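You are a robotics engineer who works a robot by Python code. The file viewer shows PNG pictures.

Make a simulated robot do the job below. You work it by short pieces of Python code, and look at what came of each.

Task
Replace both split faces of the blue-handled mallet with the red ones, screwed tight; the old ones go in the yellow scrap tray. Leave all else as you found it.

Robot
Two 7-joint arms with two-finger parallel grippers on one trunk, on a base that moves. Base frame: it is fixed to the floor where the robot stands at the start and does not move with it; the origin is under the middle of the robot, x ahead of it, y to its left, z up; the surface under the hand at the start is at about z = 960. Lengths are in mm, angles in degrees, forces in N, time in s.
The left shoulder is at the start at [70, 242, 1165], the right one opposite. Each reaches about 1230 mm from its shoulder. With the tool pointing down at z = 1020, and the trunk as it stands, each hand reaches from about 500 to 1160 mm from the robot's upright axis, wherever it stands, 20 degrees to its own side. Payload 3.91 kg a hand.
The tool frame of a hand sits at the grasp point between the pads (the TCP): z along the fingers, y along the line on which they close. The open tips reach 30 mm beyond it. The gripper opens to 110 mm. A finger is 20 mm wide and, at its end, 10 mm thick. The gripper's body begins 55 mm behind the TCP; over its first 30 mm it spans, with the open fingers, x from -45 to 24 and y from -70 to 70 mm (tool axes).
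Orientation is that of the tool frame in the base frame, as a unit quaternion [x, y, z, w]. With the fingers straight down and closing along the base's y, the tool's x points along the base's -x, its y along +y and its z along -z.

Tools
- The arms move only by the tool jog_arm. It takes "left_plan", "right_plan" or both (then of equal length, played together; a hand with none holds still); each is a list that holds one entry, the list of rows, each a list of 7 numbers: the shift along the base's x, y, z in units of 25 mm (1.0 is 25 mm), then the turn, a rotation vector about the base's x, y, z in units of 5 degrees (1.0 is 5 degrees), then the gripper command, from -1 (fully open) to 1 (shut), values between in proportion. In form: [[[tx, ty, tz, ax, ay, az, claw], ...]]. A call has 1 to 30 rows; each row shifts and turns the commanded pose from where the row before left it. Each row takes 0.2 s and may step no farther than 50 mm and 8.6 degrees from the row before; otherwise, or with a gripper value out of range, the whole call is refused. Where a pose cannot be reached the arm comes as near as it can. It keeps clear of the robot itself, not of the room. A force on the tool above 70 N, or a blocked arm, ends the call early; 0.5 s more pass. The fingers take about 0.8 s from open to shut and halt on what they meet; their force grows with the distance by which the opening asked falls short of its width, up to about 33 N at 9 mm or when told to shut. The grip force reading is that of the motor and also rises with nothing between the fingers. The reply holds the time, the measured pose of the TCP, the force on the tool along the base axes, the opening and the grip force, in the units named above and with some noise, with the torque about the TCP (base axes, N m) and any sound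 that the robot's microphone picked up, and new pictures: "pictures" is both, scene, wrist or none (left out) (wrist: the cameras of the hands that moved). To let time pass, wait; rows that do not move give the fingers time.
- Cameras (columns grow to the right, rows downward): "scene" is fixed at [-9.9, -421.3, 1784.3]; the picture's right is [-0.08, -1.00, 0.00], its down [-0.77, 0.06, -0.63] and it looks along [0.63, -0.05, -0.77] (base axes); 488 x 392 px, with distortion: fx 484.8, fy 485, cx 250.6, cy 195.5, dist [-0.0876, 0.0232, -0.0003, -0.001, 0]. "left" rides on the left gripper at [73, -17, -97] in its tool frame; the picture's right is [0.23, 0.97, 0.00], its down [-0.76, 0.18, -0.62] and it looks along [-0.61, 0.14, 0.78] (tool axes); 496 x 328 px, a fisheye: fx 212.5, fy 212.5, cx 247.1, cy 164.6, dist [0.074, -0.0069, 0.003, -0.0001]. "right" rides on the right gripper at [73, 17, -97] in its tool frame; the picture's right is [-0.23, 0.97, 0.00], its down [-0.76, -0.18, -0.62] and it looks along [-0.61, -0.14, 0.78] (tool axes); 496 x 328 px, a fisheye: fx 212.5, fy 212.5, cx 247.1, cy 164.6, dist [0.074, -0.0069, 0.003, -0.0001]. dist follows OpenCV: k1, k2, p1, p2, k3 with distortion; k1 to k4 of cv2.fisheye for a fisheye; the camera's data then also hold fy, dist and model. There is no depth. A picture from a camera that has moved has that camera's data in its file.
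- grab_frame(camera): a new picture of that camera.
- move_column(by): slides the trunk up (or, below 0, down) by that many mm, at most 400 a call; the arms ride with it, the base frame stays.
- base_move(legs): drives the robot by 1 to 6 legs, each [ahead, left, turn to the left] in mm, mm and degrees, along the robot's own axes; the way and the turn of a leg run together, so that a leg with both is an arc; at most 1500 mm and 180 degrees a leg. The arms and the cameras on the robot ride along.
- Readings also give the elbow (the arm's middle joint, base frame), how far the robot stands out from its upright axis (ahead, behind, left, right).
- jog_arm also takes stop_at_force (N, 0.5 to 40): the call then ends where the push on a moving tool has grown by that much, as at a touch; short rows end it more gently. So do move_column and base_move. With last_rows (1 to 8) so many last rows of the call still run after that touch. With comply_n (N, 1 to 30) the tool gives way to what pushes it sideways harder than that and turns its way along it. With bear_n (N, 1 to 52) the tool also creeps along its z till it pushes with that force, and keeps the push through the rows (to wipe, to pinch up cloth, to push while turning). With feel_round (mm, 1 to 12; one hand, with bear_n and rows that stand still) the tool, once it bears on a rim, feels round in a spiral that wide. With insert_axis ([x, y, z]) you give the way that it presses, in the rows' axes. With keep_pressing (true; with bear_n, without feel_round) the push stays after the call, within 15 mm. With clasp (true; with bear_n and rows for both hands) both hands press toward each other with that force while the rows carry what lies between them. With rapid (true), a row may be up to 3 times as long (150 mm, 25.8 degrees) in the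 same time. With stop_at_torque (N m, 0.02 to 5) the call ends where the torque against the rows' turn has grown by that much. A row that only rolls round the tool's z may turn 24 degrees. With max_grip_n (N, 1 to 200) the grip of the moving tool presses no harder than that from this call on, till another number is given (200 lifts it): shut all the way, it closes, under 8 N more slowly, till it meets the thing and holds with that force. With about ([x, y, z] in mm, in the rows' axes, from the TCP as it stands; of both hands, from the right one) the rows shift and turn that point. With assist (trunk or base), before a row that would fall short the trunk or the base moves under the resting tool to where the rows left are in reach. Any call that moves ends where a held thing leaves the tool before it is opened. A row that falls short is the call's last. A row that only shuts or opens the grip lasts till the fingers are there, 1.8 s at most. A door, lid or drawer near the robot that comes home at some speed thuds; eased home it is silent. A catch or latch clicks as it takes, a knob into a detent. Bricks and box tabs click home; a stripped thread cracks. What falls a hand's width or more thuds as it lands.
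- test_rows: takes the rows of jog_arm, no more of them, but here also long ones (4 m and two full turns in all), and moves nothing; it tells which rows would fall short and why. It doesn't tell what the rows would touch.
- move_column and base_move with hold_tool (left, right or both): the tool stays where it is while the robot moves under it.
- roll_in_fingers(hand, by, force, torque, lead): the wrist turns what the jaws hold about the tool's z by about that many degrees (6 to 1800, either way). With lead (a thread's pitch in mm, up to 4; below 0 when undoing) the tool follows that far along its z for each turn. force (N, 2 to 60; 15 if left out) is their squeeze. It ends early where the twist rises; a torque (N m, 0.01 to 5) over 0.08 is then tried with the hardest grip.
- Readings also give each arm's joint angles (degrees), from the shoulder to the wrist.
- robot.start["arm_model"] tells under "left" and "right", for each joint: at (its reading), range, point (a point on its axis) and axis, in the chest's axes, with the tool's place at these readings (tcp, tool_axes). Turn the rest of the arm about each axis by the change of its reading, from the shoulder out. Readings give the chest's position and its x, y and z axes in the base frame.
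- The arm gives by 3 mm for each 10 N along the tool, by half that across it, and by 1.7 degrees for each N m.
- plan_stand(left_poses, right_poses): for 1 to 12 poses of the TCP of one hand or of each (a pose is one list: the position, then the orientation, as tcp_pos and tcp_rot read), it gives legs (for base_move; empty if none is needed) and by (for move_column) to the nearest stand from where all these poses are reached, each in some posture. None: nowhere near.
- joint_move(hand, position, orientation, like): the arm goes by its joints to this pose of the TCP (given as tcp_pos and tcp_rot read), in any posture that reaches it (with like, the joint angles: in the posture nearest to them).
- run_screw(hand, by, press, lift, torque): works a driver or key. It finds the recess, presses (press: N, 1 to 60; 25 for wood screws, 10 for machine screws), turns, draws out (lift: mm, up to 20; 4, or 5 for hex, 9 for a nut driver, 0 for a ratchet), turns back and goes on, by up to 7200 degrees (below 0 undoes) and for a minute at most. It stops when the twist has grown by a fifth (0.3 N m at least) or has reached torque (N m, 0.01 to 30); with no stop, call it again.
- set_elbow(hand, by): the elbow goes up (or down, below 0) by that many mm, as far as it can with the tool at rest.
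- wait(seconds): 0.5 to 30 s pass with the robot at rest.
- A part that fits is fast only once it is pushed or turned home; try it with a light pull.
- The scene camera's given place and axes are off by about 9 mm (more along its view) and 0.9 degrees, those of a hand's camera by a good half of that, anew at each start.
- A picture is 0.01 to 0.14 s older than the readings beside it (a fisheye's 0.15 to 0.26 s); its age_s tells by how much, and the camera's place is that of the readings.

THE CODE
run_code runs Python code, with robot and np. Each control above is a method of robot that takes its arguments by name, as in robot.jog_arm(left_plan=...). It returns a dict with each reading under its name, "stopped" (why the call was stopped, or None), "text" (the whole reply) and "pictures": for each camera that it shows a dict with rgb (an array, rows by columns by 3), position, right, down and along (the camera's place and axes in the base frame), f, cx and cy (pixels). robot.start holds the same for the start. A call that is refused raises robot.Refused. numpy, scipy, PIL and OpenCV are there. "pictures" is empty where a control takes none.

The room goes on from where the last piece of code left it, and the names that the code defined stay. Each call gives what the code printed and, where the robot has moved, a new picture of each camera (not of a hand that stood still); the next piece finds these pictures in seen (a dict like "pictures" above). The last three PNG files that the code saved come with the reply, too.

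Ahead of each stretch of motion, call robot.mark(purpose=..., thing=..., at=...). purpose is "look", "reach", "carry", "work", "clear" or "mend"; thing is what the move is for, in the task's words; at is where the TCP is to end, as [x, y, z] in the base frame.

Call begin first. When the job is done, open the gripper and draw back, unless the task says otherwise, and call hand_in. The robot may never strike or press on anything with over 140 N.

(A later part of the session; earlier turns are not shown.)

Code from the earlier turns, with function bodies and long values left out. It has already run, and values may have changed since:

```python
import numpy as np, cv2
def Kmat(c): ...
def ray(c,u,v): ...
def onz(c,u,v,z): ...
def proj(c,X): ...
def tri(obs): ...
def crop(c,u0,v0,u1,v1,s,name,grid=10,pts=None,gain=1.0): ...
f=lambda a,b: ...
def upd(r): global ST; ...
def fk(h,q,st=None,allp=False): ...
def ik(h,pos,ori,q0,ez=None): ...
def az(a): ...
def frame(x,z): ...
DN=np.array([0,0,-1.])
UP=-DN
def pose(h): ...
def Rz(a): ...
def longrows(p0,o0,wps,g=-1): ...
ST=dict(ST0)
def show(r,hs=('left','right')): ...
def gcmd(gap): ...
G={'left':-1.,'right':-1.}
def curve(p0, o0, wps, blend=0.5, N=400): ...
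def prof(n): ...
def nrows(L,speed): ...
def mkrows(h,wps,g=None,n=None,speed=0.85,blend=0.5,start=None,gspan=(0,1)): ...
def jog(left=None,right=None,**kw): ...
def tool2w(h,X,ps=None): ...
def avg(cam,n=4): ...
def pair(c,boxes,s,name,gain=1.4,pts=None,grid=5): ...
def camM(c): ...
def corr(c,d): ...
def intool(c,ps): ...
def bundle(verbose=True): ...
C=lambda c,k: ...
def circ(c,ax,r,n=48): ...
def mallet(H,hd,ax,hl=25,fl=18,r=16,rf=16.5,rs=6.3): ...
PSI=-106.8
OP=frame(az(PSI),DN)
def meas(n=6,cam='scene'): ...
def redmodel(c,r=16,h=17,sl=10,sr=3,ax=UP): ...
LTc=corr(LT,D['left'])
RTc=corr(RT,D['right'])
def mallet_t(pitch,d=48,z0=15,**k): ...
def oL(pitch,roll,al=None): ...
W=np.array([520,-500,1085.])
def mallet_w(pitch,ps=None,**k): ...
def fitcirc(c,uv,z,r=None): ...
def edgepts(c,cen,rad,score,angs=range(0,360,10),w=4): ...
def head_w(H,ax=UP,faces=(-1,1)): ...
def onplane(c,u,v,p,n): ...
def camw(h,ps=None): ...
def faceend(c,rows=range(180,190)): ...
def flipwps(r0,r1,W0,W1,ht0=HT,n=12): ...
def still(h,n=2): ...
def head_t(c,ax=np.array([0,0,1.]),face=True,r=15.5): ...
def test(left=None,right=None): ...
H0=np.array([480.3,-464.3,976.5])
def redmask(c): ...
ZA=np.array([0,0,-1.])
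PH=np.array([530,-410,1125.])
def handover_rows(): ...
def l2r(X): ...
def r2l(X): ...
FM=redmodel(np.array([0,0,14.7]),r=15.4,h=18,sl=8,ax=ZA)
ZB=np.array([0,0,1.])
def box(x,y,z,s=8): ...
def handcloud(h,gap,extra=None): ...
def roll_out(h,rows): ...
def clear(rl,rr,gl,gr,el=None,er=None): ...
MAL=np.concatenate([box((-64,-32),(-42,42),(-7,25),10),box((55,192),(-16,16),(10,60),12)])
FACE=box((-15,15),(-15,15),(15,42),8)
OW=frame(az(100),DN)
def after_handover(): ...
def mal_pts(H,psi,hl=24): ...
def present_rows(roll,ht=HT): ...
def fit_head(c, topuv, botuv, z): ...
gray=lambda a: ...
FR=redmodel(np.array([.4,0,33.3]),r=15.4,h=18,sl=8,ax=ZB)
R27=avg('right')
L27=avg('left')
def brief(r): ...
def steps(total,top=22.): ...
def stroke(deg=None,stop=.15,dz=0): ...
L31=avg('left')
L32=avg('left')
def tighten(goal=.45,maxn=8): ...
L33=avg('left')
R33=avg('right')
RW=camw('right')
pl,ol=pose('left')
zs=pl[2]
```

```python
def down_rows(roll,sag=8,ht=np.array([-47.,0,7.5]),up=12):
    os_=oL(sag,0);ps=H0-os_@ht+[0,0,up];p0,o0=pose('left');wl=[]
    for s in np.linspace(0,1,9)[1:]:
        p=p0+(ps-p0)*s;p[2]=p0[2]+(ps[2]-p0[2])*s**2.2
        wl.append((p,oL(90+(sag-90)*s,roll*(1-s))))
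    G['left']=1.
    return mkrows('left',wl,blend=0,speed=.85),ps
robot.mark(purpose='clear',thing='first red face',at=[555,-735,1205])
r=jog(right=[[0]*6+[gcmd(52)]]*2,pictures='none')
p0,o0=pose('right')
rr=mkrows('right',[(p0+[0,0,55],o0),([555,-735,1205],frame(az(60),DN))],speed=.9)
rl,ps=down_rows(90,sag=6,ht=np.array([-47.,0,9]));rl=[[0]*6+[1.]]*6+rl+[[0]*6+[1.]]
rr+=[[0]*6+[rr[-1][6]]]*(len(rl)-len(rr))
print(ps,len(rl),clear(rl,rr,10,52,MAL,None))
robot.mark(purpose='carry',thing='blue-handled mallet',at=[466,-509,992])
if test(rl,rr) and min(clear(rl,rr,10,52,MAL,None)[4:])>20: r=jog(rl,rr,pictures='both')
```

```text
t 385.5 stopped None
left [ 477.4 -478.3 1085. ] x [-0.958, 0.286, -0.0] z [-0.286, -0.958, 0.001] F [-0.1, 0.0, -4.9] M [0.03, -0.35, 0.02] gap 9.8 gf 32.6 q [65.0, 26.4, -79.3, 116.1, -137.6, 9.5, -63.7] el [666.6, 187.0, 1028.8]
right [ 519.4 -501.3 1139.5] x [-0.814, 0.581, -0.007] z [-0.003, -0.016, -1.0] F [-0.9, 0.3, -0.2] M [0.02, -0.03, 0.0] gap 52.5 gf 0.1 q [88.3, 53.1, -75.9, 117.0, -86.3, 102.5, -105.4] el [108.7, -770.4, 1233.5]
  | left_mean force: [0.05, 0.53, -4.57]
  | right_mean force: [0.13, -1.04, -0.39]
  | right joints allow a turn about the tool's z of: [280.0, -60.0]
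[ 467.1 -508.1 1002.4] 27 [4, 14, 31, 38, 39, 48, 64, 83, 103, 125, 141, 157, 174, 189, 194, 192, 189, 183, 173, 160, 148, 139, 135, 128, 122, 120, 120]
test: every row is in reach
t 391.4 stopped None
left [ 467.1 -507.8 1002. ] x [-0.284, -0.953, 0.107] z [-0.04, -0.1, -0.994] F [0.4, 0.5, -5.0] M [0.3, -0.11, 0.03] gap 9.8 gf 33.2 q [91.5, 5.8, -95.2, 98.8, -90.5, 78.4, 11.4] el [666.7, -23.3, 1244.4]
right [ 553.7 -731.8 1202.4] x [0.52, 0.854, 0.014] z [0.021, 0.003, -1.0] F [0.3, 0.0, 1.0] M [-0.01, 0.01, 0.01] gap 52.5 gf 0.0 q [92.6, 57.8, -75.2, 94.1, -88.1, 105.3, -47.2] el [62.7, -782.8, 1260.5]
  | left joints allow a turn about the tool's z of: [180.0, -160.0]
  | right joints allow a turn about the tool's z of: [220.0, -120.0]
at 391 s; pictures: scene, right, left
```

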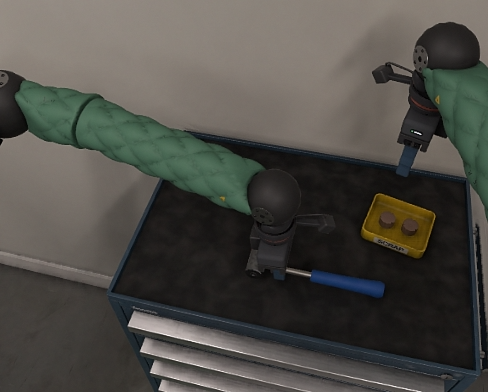

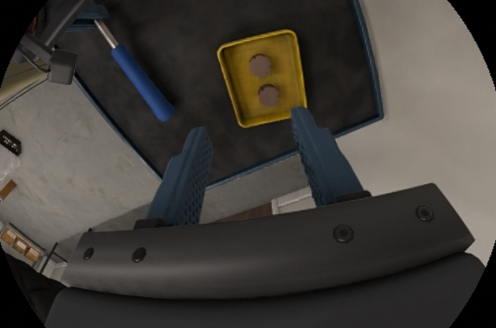

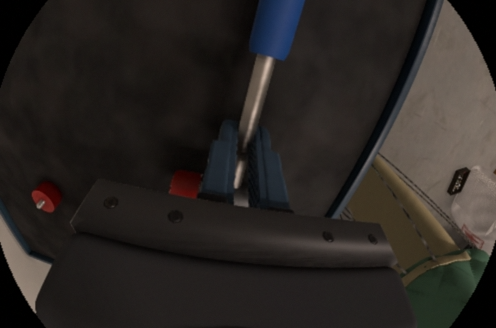

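```python
r=jog(left=[[0,0,-.12,0,0,0,1]]*5,stop_at_force=5,pictures='none')
if ST['left_tcp_pos'][2]<994.5:
    RF=np.array([690.5,-459.,978])
    robot.mark(purpose='reach',thing='second red face',at=[690.5,-459,993])
    go=gcmd(40);p0,o0=pose('left');G['left']=go
    rl=[[0]*6+[gcmd(22)],[0]*6+[go]]+mkrows('left',[(p0+[2,5,58],OP),([672,-463,1049],OP),([690.5,-459,1025],OP)],g=gcmd(52),speed=.8)
    rl+=[[0]*6+[rl[-1][6]]]*2
    d=clear(rl,[[0]*7],52,52);print(d)
    if test(rl) and min(d)>25:
        r=jog(rl,pictures='both')
        L34=avg('left');p,o=pose('left');c=o.T@(RF-p);print(c)
        crop(L34,205,75,290,165,10,'a.png',grid=5,gain=1.3,pts=proj(LTc,redmodel(c,r=15.5,h=18,sl=8,ax=o.T@UP)))
```

```text
t 393.1 stopped stopped in row 5 (left hand): the force on the tool changed by as much as was asked; the commanded pose now lies on the row's line, as far along as the tool got
left [ 466.3 -507.5  989.3] x [-0.284, -0.951, 0.126] z [-0.038, -0.12, -0.992] F [0.0, 0.1, -3.0] M [0.04, 0.04, -0.02] gap 9.8 gf 32.9 q [90.8, 6.1, -95.8, 99.3, -92.2, 77.1, 11.8] el [664.8, -20.4, 1239.3]
right [ 553.8 -731.7 1201.9] x [0.52, 0.854, 0.014] z [0.021, 0.003, -1.0] F [0.0, 0.6, -1.1] M [0.03, 0.0, -0.01] gap 52.5 gf 0.1 q [92.6, 57.8, -75.2, 94.1, -88.1, 105.3, -47.1] el [62.7, -782.8, 1260.5]
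  | left joints allow a turn about the tool's z of: [180.0, -160.0]
  | stopped in row 5 (left hand): the force on the tool changed by as much as was asked; the commanded pose now lies on the row's line, as far along as the tool got
[121, 121, 118, 112, 106, 101, 98, 101, 116, 133, 144, 150, 153, 153, 153]
test: every row is in reach
t 396.9 stopped None
left [ 690.5 -459.1 1026.8] x [-0.291, -0.956, -0.02] z [0.003, 0.02, -1.0] F [0.7, 0.5, 0.2] M [-0.03, 0.01, -0.02] gap 51.6 gf 0.0 q [93.3, 13.4, -95.5, 83.9, -86.9, 86.4, -11.7] el [685.4, 46.3, 1262.2]
right [ 553.  -730.1 1204.6] x [0.52, 0.854, 0.014] z [0.021, 0.003, -1.0] F [0.4, -0.2, 0.7] M [-0.02, 0.0, -0.01] gap 52.5 gf 0.0 q [92.6, 58.0, -75.2, 94.2, -88.0, 105.2, -47.2] el [61.9, -780.4, 1259.2]
  | left_mean force: [-0.02, 0.21, 0.51]
  | right_mean force: [-0.11, -0.01, 0.01]
  | left joints allow a turn about the tool's z of: [150.0, -180.0]
[ 0.9 -0.1 48.8]
at 397 s; pictures: scene, left, a.png
```

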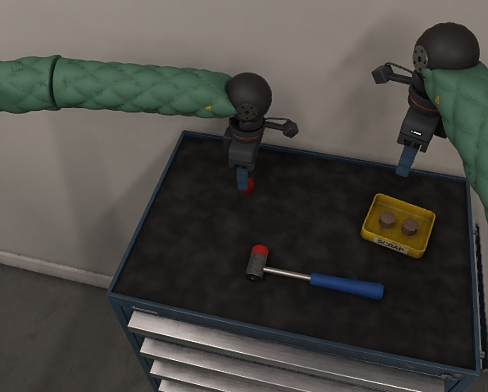

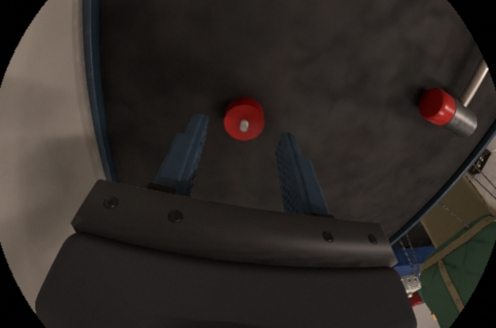

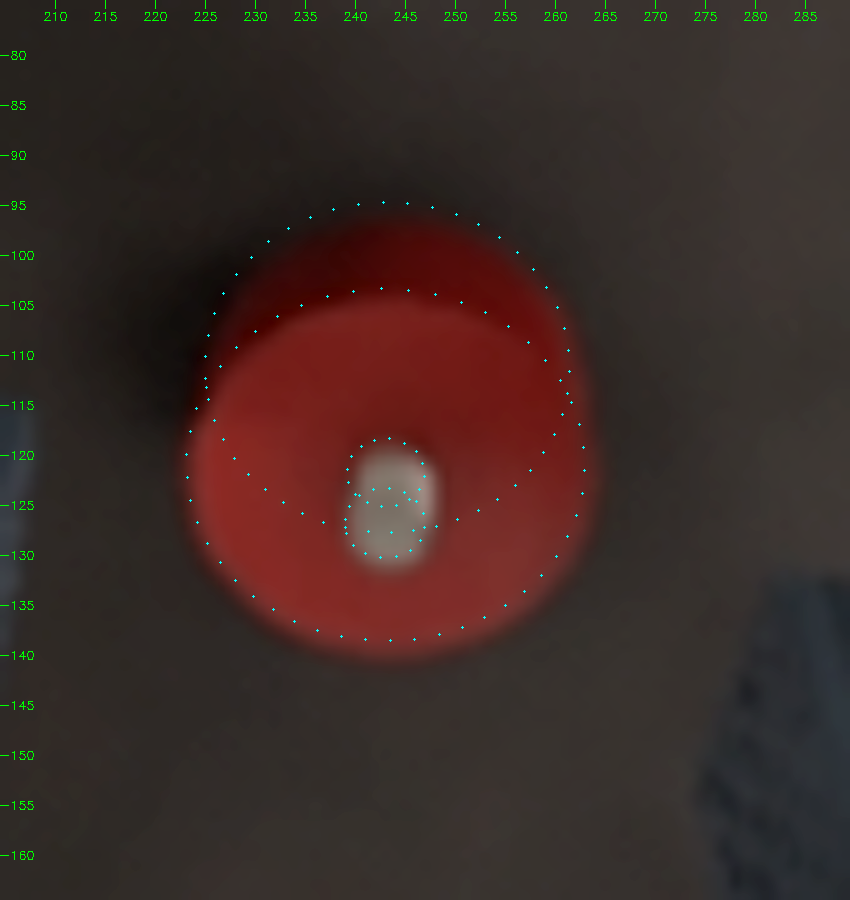

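```python
rl=mkrows('left',[(np.array([690.4,-458.3,993.2]),OP)],g=gcmd(44),speed=.3)
rl+=[[0]*6+[rl[-1][6]]]+[[0]*6+[1.]]*2
r=jog(rl,pictures='none')
L35=avg('left')
crop(L35,200,95,290,190,8,'a.png',grid=5,gain=1.3,pts=proj(LTc,FM))
G['right']=gcmd(52)
rl,rr=handover_rows()
for row in rr: row[6]=gcmd(52)
d=clear(rl,rr,29,52,FACE,None);print(d);ok=test(rl,rr)
```

```text
t 399.1 stopped None
left [ 690.9 -459.   992.1] x [-0.29, -0.957, 0.006] z [-0.001, -0.006, -1.0] F [0.7, -0.2, 0.6] M [-0.04, -0.02, -0.02] gap 29.2 gf 33.1 q [91.5, 13.8, -96.4, 84.2, -88.3, 83.5, -11.7] el [689.5, 49.6, 1242.6]
right [ 553.2 -730.5 1204.3] x [0.52, 0.854, 0.014] z [0.021, 0.003, -1.0] F [0.1, 0.1, 0.3] M [-0.01, 0.02, 0.0] gap 52.5 gf 0.1 q [93.0, 57.9, -75.5, 94.0, -87.8, 105.2, -47.2] el [61.9, -780.4, 1259.2]
  | left_mean force: [-0.29, -0.04, 0.33]
  | right_mean force: [-0.24, 0.03, -0.09]
  | left joints allow a turn about the tool's z of: [150.0, -180.0]
[156, 155, 163, 157, 157, 161, 157, 154, 153, 138, 118, 98, 81, 65, 50, 37, 25, 15, 12, 12, 12]
test: every row is in reach
at 399 s; pictures: scene, left, a.png
```

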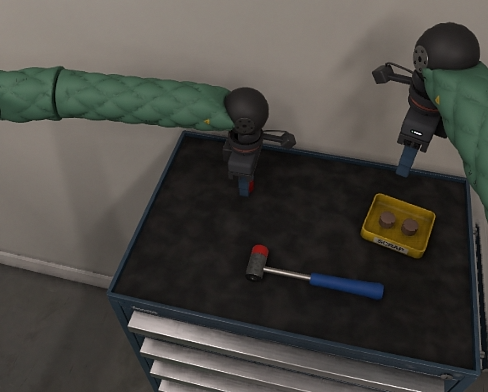

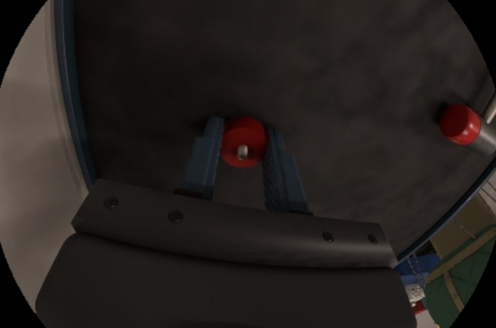

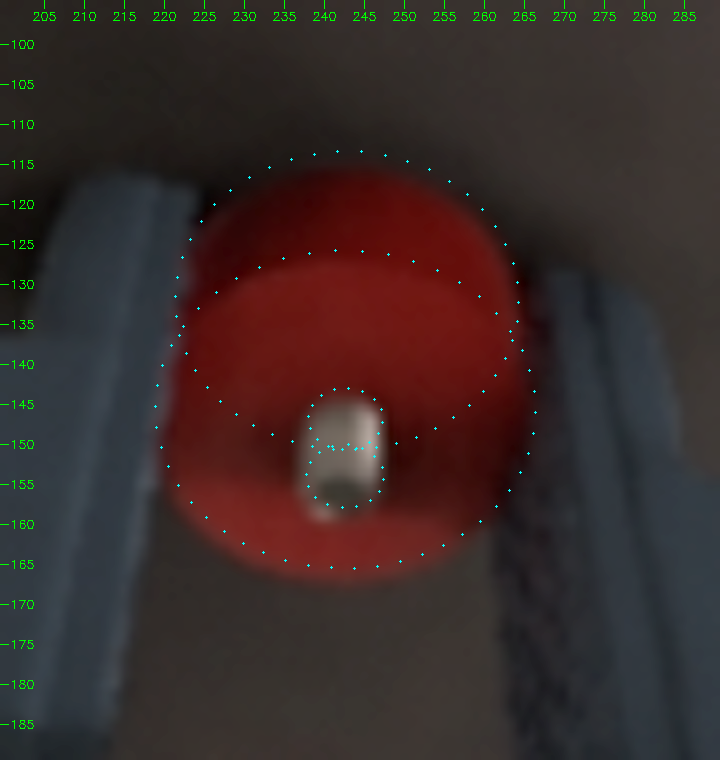

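```python
robot.mark(purpose='carry',thing='second red face',at=PH.tolist())
r=jog(rl,rr,pictures='both')
R36=avg('right');L36=avg('left')
FM2=redmodel(np.array([0,0,13.]),r=15.4,h=18,sl=8,ax=ZA)
print('end, shoulder in right tool',l2r([[0,0,31],[0,0,13]]))
crop(R36,215,60,300,175,9,'a.png',grid=5,gain=1.3,pts=proj(RTc,l2r(FM2[:96])))
fp=np.array([[x,y,z] for x in(-9.6,9.6) for y in(-36.2,-26.2,26.2) for z in(30,)]+[[x,-36.2,z] for x in(-10,10) for z in(20,10,0)])
crop(L36,200,50,300,185,8,'b.png',grid=5,gain=1.5,pts=proj(LTc,np.concatenate([r2l(fp),FM2[:48]])))
```

```text
t 403.4 stopped None
left [ 531.8 -409.4 1126.8] x [0.005, -0.007, 1.0] z [-0.287, -0.958, -0.005] F [-0.4, 0.7, -0.4] M [0.02, 0.03, 0.01] gap 29.1 gf 33.0 q [62.2, 34.0, -69.9, 119.3, -97.3, 14.3, -11.0] el [661.0, 261.4, 1025.7]
right [ 506.5 -485.8 1124. ] x [0.959, -0.284, 0.002] z [0.284, 0.959, -0.003] F [0.9, 0.7, -0.5] M [-0.01, -0.03, 0.0] gap 52.5 gf 0.1 q [63.0, 66.9, -68.4, 112.1, -11.7, 55.3, 0.4] el [-39.1, -780.0, 1131.4]
  | left_mean force: [-0.26, 0.04, -0.44]
  | right_mean force: [0.02, -0.54, 0.43]
  | left joints allow a turn about the tool's z of: [230.0, -190.0]
  | right joints allow a turn about the tool's z of: [210.0, -220.0]
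end, shoulder in right tool [[ 2.5 -2.8 49.4]
 [ 2.5 -2.9 67.4]]
at 403 s; pictures: scene, right, left, a.png, b.png
```

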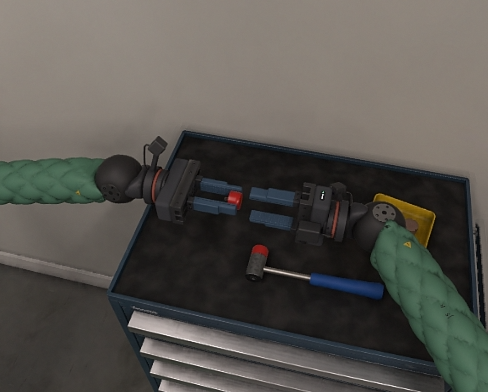

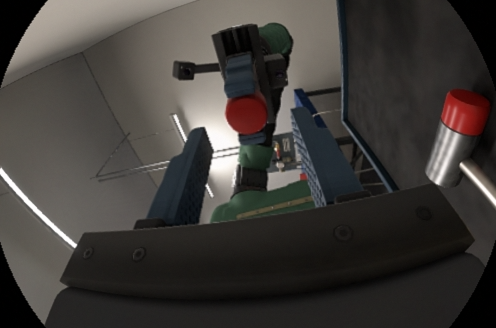

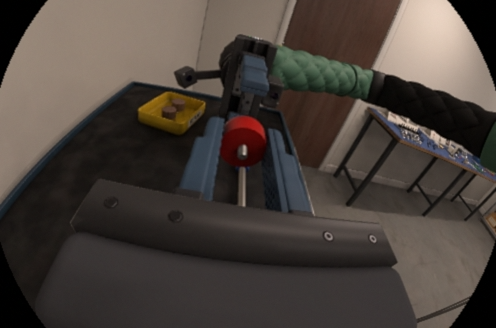

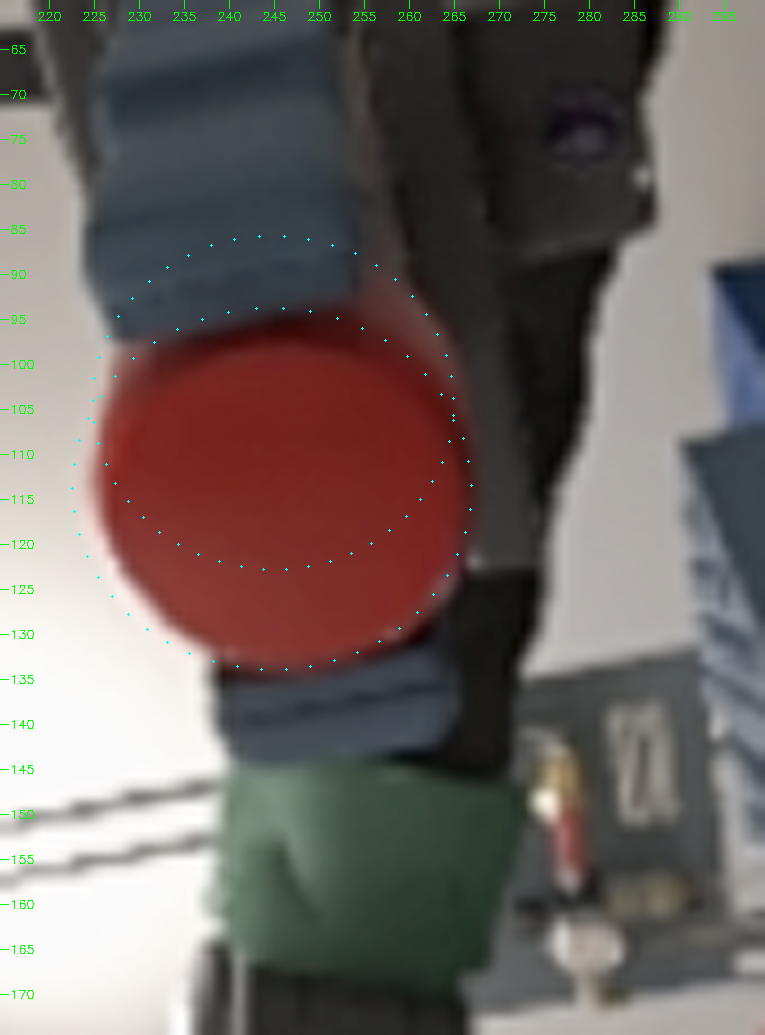

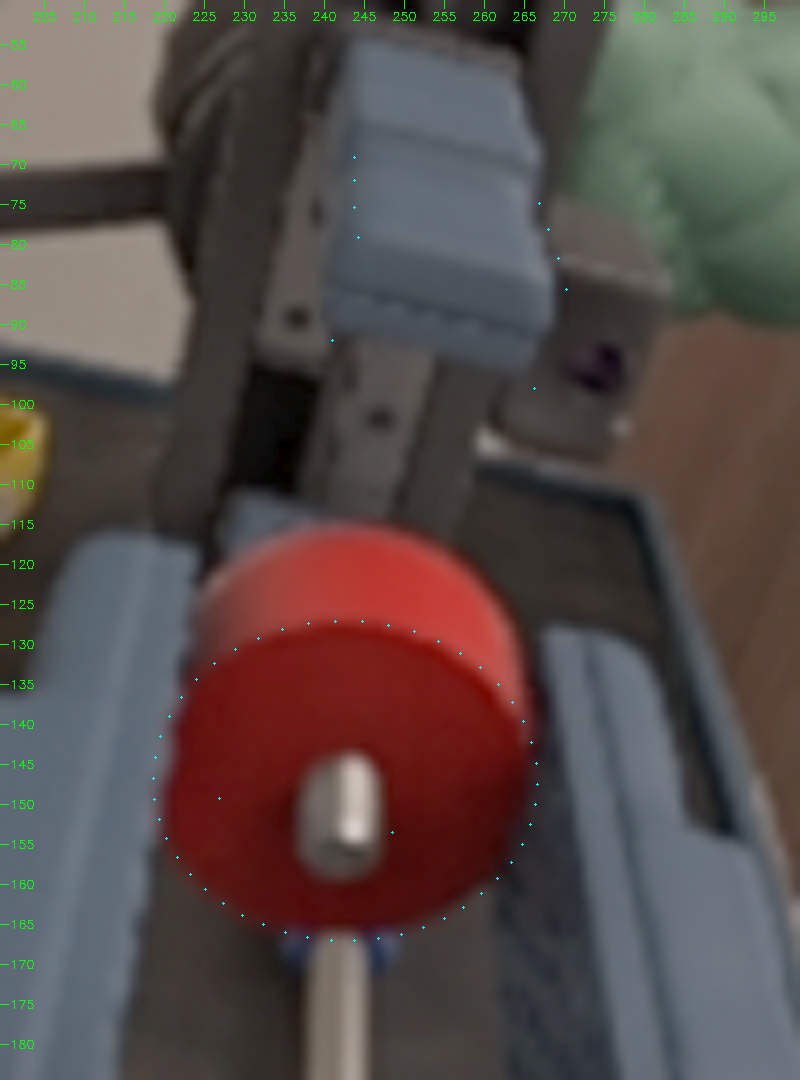

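```python
p0,o0=pose('right');tg=p0+o0@np.array([2.0,-1.7,34])
robot.mark(purpose='reach',thing='second red face',at=tg.tolist())
rr=mkrows('right',[(tg,o0)],g=gcmd(42),speed=.3);rr+=[[0]*6+[rr[-1][6]]]*2
r=jog(right=rr,pictures='none')
R37=avg('right');L37=avg('left')
crop(R37,205,75,300,185,9,'a.png',grid=5,gain=1.5,pts=proj(RTc,redmodel(np.array([0,0,33.5]),r=15.4,h=18,sl=8,ax=ZB)[:96]))
fp=np.array([[x,y,z] for x in(21,31) for y in(-9.6,9.6) for z in(16.5,28,38)])
crop(L37,200,60,300,185,8,'b.png',grid=5,gain=1.5,pts=proj(LTc,np.concatenate([fp,FM2[:48]])))
```

```text
t 404.7 stopped None
left [ 531.9 -409.4 1126.6] x [0.004, -0.006, 1.0] z [-0.286, -0.958, -0.004] F [-0.1, -0.6, 0.0] M [0.0, -0.02, -0.02] gap 29.1 gf 32.7 q [62.2, 33.9, -69.9, 119.3, -97.3, 14.3, -10.9] el [661.0, 261.4, 1025.7]
right [ 519.  -452.5 1125.2] x [0.96, -0.281, 0.001] z [0.281, 0.96, 0.0] F [0.3, -0.4, -0.3] M [-0.02, 0.05, 0.0] gap 42.5 gf 0.0 q [63.3, 64.5, -68.6, 113.6, -13.0, 51.8, 1.8] el [-19.2, -783.1, 1126.1]
  | left_mean force: [0.01, 0.1, 0.05]
  | right_mean force: [-0.06, 0.26, -0.19]
  | right joints allow a turn about the tool's z of: [210.0, -220.0]
at 405 s; pictures: scene, right, a.png, b.png
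```

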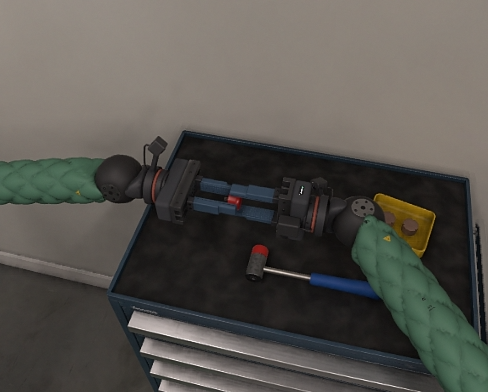

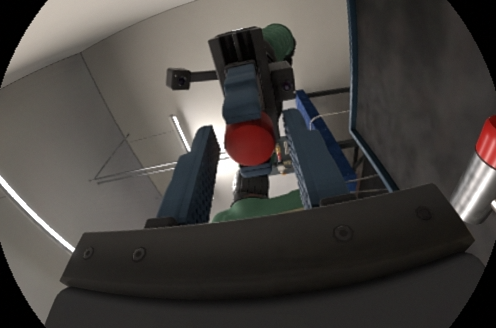

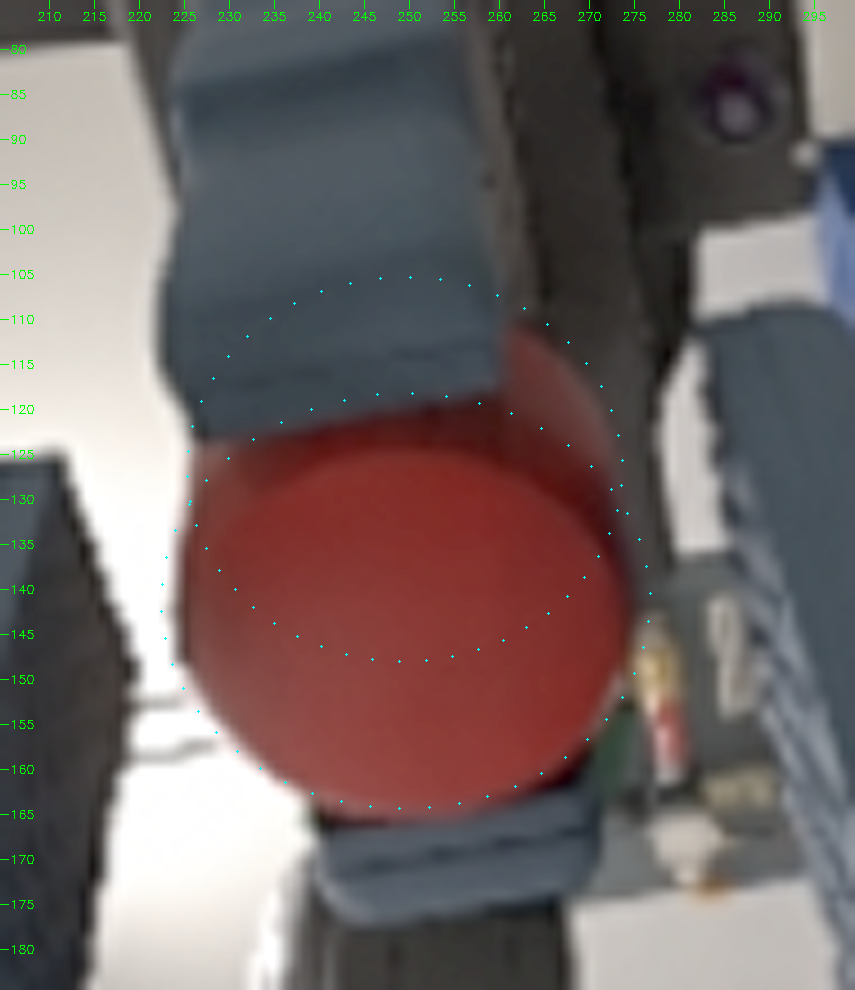

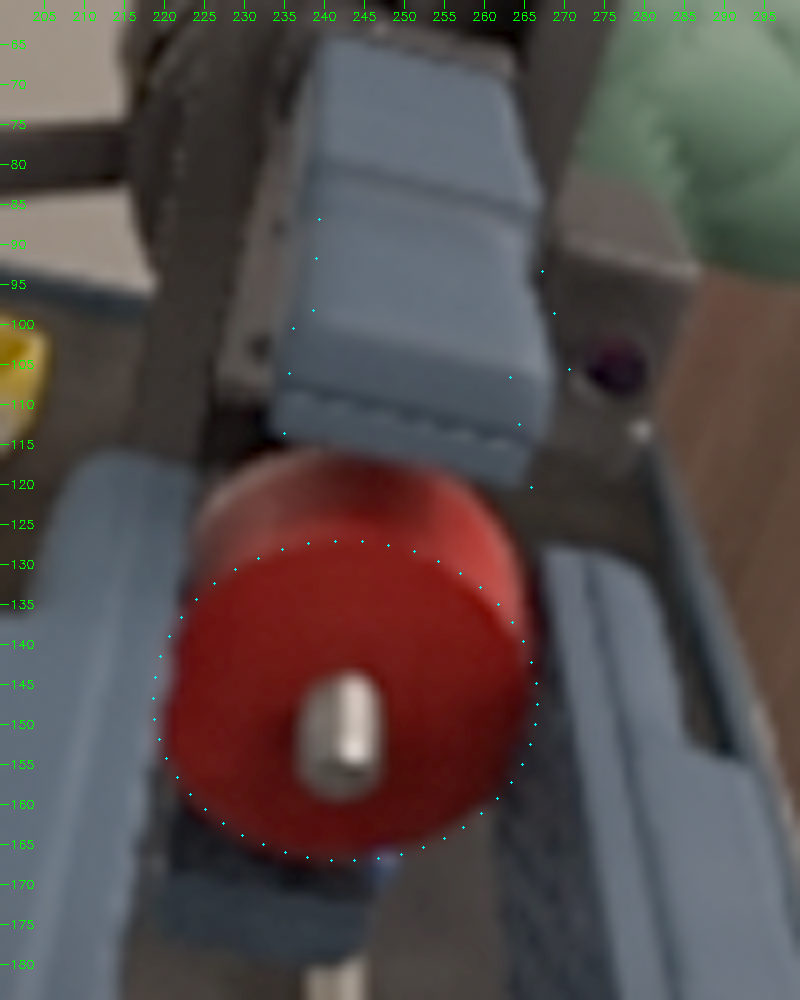

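```python
r=jog(right=[[0]*6+[1.]]*2,pictures='none')
if 28<ST['right_finger_gap']<30.5:
    WAITR=np.array([540,-745,1230.])
    rl,rr=after_handover();d=clear(rl,rr,50,29,None,FACE);print(d)
    robot.mark(purpose='reach',thing='blue-handled mallet',at=[466,-509,992])
    if test(rl,rr):
        r=jog(rl,rr,pictures='both')
        L38=avg('left');R38=avg('right')
        crop(L38,180,20,310,210,6,'a.png',gain=1.4,pts=proj(camw('left'),mal_pts(H0,PSI)))
        crop(R38,205,75,300,185,9,'b.png',grid=5,gain=1.5,pts=proj(RTc,redmodel(np.array([0,0,33.5]),r=15.4,h=18,sl=8,ax=ZB)[:96]))
```

```text
t 405.7 stopped None
left [ 530.9 -409.5 1126. ] x [0.003, -0.008, 1.0] z [-0.285, -0.959, -0.007] F [1.6, -1.2, -2.4] M [0.31, 0.1, 0.17] gap 29.1 gf 33.4 q [62.2, 33.9, -69.9, 119.3, -97.5, 14.3, -11.0] el [662.3, 259.7, 1023.9]
right [ 519.3 -452.4 1125.4] x [0.96, -0.281, 0.004] z [0.281, 0.96, 0.001] F [-1.3, 0.5, 1.5] M [-0.22, -0.14, -0.03] gap 29.5 gf 32.5 q [63.2, 64.4, -68.5, 113.5, -13.0, 51.9, 1.6] el [-22.1, -778.0, 1122.9]
  | left_mean force: [0.78, 0.02, -0.89]
  | right_mean force: [-0.93, 0.35, 0.62]
  | right joints allow a turn about the tool's z of: [210.0, -220.0]
[9, 9, 9, 15, 39, 48, 56, 64, 73, 84, 96, 109, 123, 123, 117, 112, 109, 109, 112, 118, 111, 96, 87, 83, 83, 83]
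test: every row is in reach
t 412.2 stopped None
left [ 466.1 -508.3 1029.4] x [-0.292, -0.956, 0.007] z [-0.009, -0.004, -1.0] F [-0.4, -0.3, 0.1] M [-0.01, -0.04, -0.02] gap 38.4 gf 0.0 q [93.2, 3.9, -93.9, 96.7, -87.6, 85.3, 10.5] el [653.9, -39.1, 1265.9]
right [ 538.6 -745.7 1229.1] x [-0.169, 0.986, 0.007] z [0.001, 0.007, -1.0] F [0.0, -0.2, 0.2] M [-0.03, 0.02, -0.03] gap 29.4 gf 33.1 q [103.7, 59.3, -87.7, 92.8, -82.4, 103.1, -90.2] el [43.9, -781.6, 1309.5]
  | left_mean force: [-0.01, -0.11, 0.01]
  | right_mean force: [-0.26, -0.16, -0.61]
  | left joints allow a turn about the tool's z of: [180.0, -160.0]
  | right joints allow a turn about the tool's z of: [260.0, -80.0]
at 412 s; pictures: scene, right, left, a.png, b.png
```

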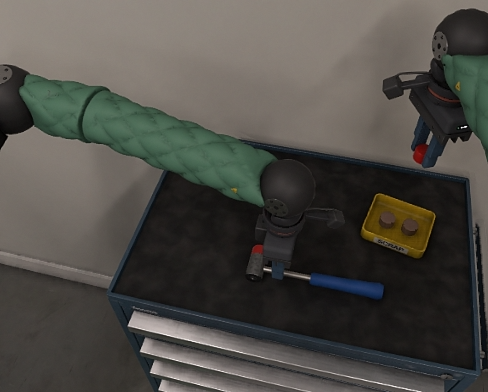

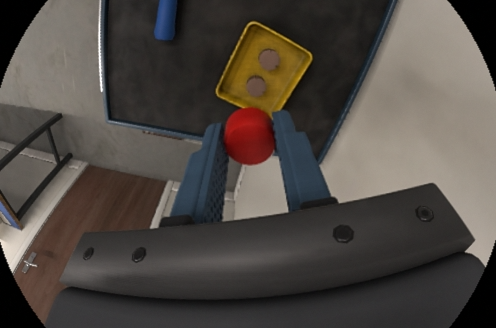

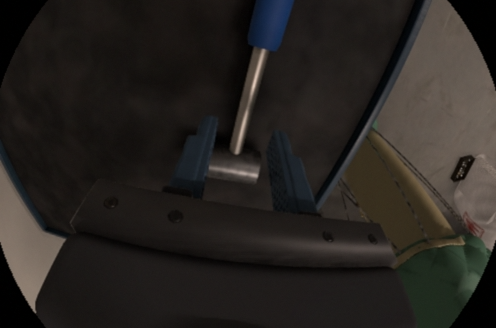

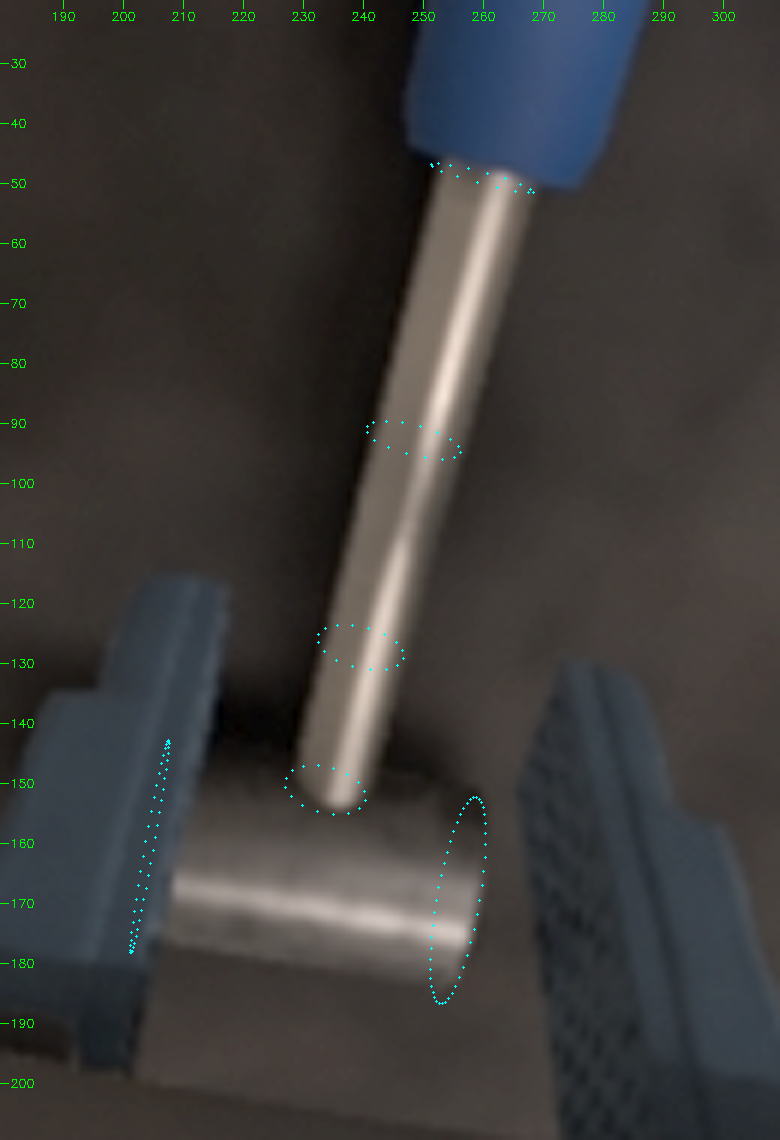

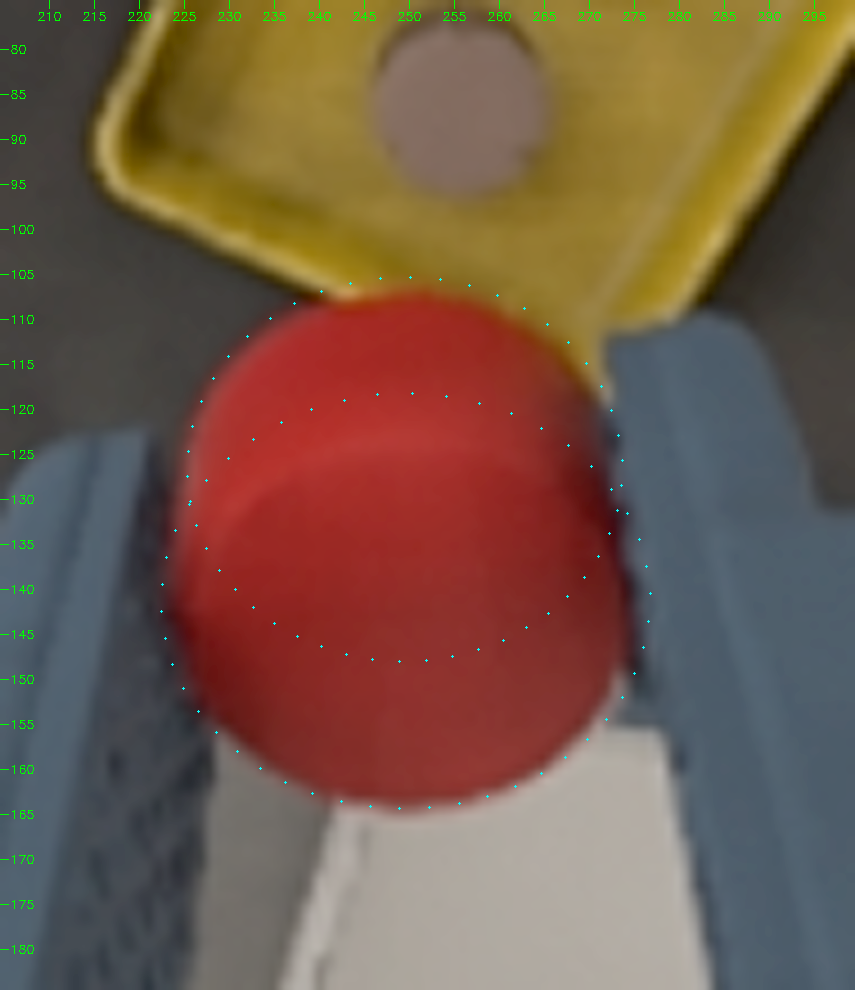

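```python
rl=mkrows('left',[(np.array([465.3,-509.,992.3]),OP)],g=gcmd(30),speed=.4)
rl+=[[0]*6+[rl[-1][6]]]+[[0]*6+[1.]]
r=jog(rl,pictures='none')
rl=present_rows(-90,ht=np.array([-47,0,7.5]))
rr=[[0]*6+[1.]]*13+mkrows('right',[(W+[0,-1,120],OW)],speed=.8)
n=max(len(rl),len(rr))+2
rl+=[[0]*6+[1.]]*(n-len(rl));rr+=[[0]*6+[1.]]*(n-len(rr))
d=clear(rl,rr,10,29,MAL,FACE);print(len(rl),d)
if test(rl,rr) and min(d)>30 and ST['left_finger_gap']>8:
    robot.mark(purpose='carry',thing='second red face',at=(W+[0,0,62]).tolist())
    r=jog(rl,rr,pictures='both')
    R39=avg('right');L39=avg('left')
    c=l2r(np.array([-47,24,7.5]))[0];print(c)
    crop(R39,215,55,290,125,14,'a.png',gain=1.6,grid=5,pts=proj(RTc,np.concatenate([head_t(c,face=False),circ(c,ZB,3,12)])))
    crop(L39,300,150,390,240,11,'b.png',gain=1.5,grid=5,pts=proj(LTc,r2l(FR)))
```

```text
t 413.5 stopped None
left [ 466.1 -509.7  992.3] x [-0.292, -0.956, 0.003] z [-0.0, -0.003, -1.0] F [0.3, 1.2, 1.1] M [0.0, -0.01, 0.07] gap 10.3 gf 32.8 q [91.3, 3.4, -95.9, 96.3, -89.9, 83.7, 10.9] el [653.7, -45.0, 1244.7]
right [ 539.4 -745.9 1230.5] x [-0.173, 0.985, 0.007] z [0.004, 0.007, -1.0] F [-0.2, 0.1, -0.2] M [-0.05, 0.02, -0.03] gap 29.4 gf 33.1 q [103.7, 59.2, -87.7, 92.7, -82.3, 103.1, -90.2] el [44.5, -779.6, 1306.0]
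  | left_mean force: [-0.05, -0.1, 0.07]
  | right_mean force: [-0.04, 0.09, -0.48]
  | left joints allow a turn about the tool's z of: [180.0, -160.0]
25 [104, 107, 119, 137, 111, 92, 77, 69, 67, 73, 82, 98, 115, 128, 131, 122, 106, 93, 70, 45, 38, 36, 36, 36, 36]
test: every row is in reach
t 419.3 stopped None
left [ 565.  -507.1 1084.5] x [0.957, -0.291, -0.009] z [-0.291, -0.957, -0.004] F [-0.7, -0.1, -5.0] M [0.19, 0.25, 0.03] gap 10.3 gf 32.9 q [55.1, 21.7, -63.2, 105.4, -87.8, 21.3, 60.3] el [628.5, 161.6, 954.1]
right [ 520.3 -500.4 1204. ] x [-0.17, 0.985, 0.006] z [-0.006, 0.005, -1.0] F [-0.6, 0.0, -0.4] M [0.01, 0.01, 0.02] gap 29.4 gf 32.9 q [103.2, 53.3, -86.9, 114.9, -77.2, 98.9, -61.9] el [97.5, -767.9, 1319.4]
  | left_mean force: [-0.2, 0.25, -4.72]
  | right_mean force: [-0.12, 0.06, -0.1]
  | left joints allow a turn about the tool's z of: [230.0, -250.0]
  | right joints allow a turn about the tool's z of: [240.0, -110.0]
[-0.5 -1.8 95.1]
at 419 s; pictures: scene, right, left, a.png, b.png
```

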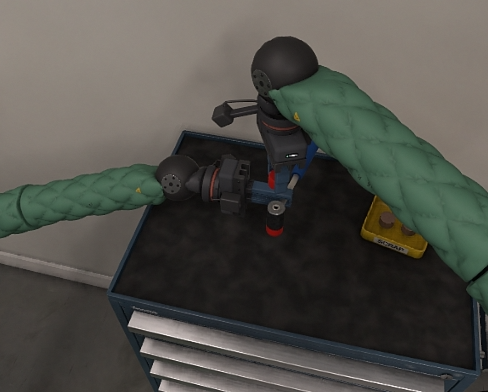

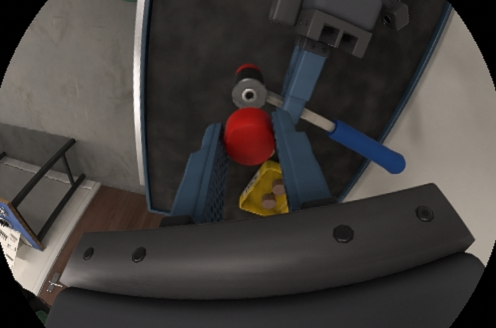

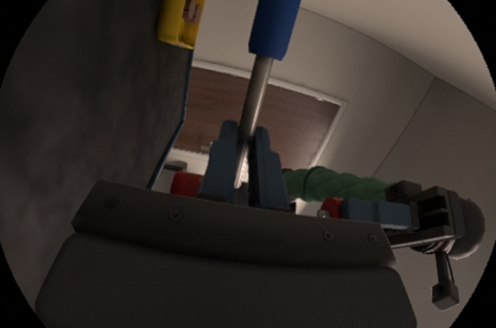

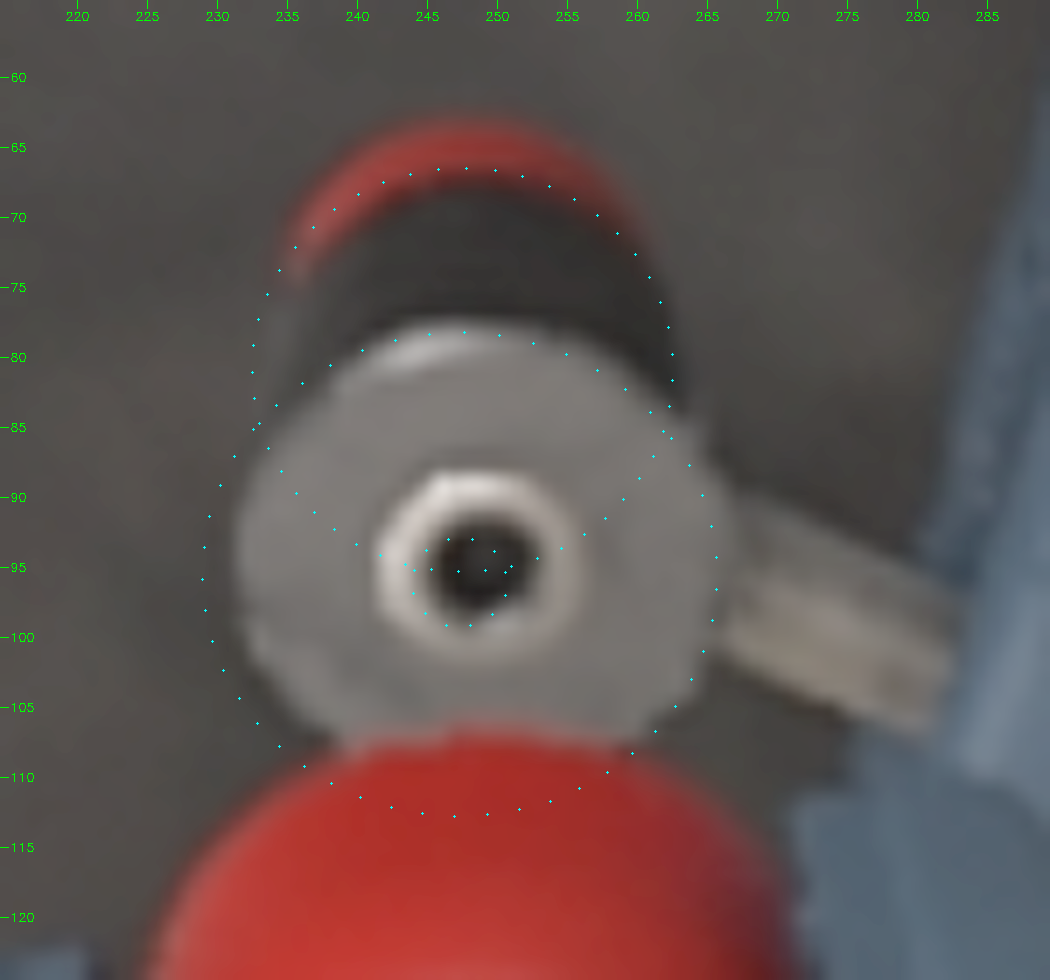

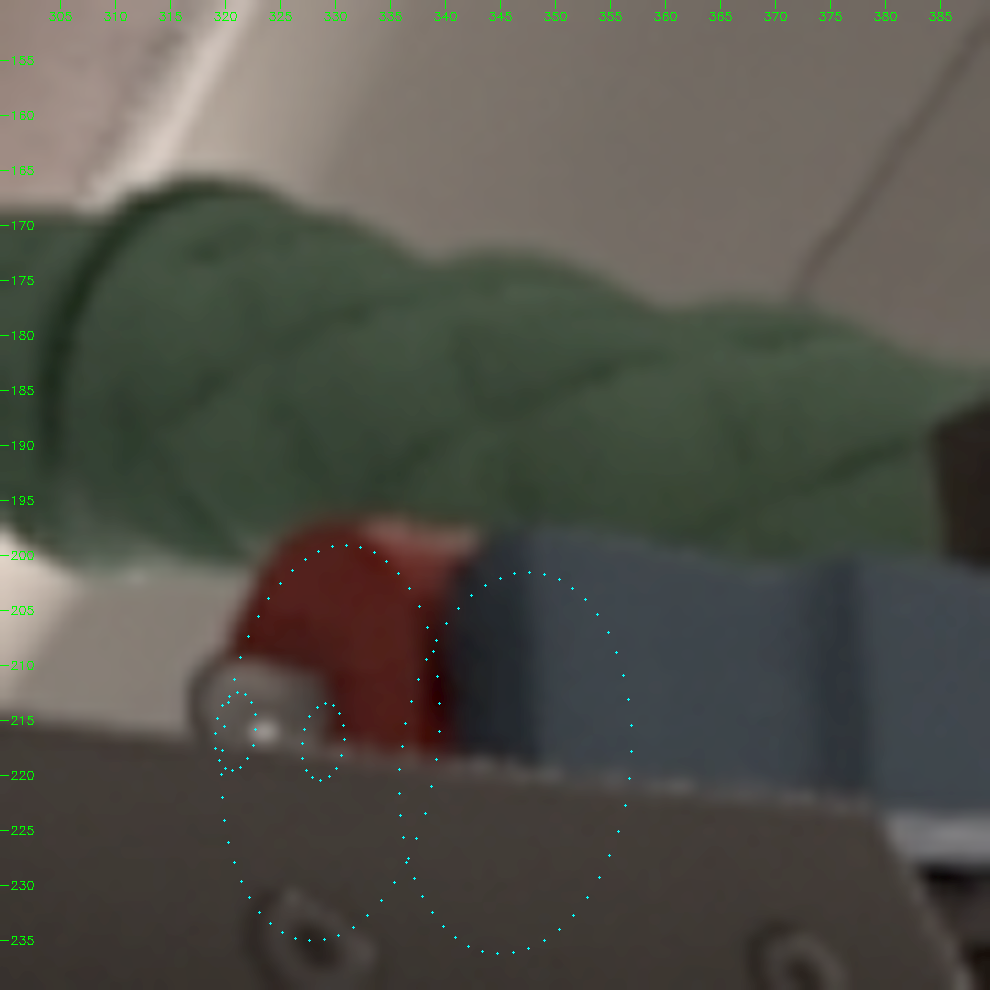

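```python
Et=edgepts(R39,(248.7,94.5),17.2,gray,angs=list(range(130,215,10))+list(range(230,320,10)),w=2.5)
Eb=edgepts(R39,(247.5,82),14.3,lambda a:-a[...,0],angs=range(230,320,10),w=2.5)
for z in(94,96.5,99): print(z,fit_head(RTc,Et,Eb,z),onz(RTc,248.8,95,z))
h=onz(RTc,248.8,95,96.5)
p0,o0=pose('right');dx,dy=h[0]+.5,h[1]+.2
rr=mkrows('right',[(p0+o0@np.array([dx,dy,32]),o0),(p0+o0@np.array([dx,dy,50.5]),o0)],speed=.4);rr+=[[0]*6+[1.]]*2
r=jog(right=rr,pictures='none')
R40=avg('right');L40=avg('left')
pair(R27,[(R27,205,65,300,175),(R40,205,65,300,175)],7,'a.png',gain=1.6,grid=5,pts=proj(RTc,head_t([0,0,45],face=False)))
crop(L40,250,170,340,230,11,'b.png',gain=1.8,grid=5)
```

```text
94 (array([ 0.7, -0.1, 15.3]), array([ 0.3, -0.4])) [ 0.5 -0.2 94. ]
96.5 (array([-0.2, -0.3, 15.5]), array([-0.5, -0.5])) [-0.3 -0.4 96.5]
99 (array([-1. , -0.5, 15.7]), array([-1.2, -0.7])) [-1.2 -0.6 99. ]
t 420.6 stopped None
left [ 565.2 -507.  1084.5] x [0.957, -0.291, -0.012] z [-0.291, -0.957, -0.004] F [-0.3, -0.3, -4.5] M [0.25, 0.25, 0.0] gap 10.3 gf 33.3 q [55.1, 21.7, -63.2, 105.4, -87.8, 21.3, 60.3] el [628.5, 161.6, 954.1]
right [ 519.7 -499.6 1154. ] x [-0.17, 0.985, 0.006] z [-0.006, 0.005, -1.0] F [0.3, 0.3, -0.4] M [-0.01, 0.0, 0.01] gap 29.4 gf 33.0 q [100.5, 53.9, -89.1, 116.6, -80.4, 95.5, -61.5] el [97.6, -770.5, 1296.4]
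  | left_mean force: [-0.12, 0.22, -4.32]
  | right_mean force: [0.21, 0.03, -0.28]
  | right joints allow a turn about the tool's z of: [230.0, -110.0]
at 421 s; pictures: scene, right, a.png, b.png
```

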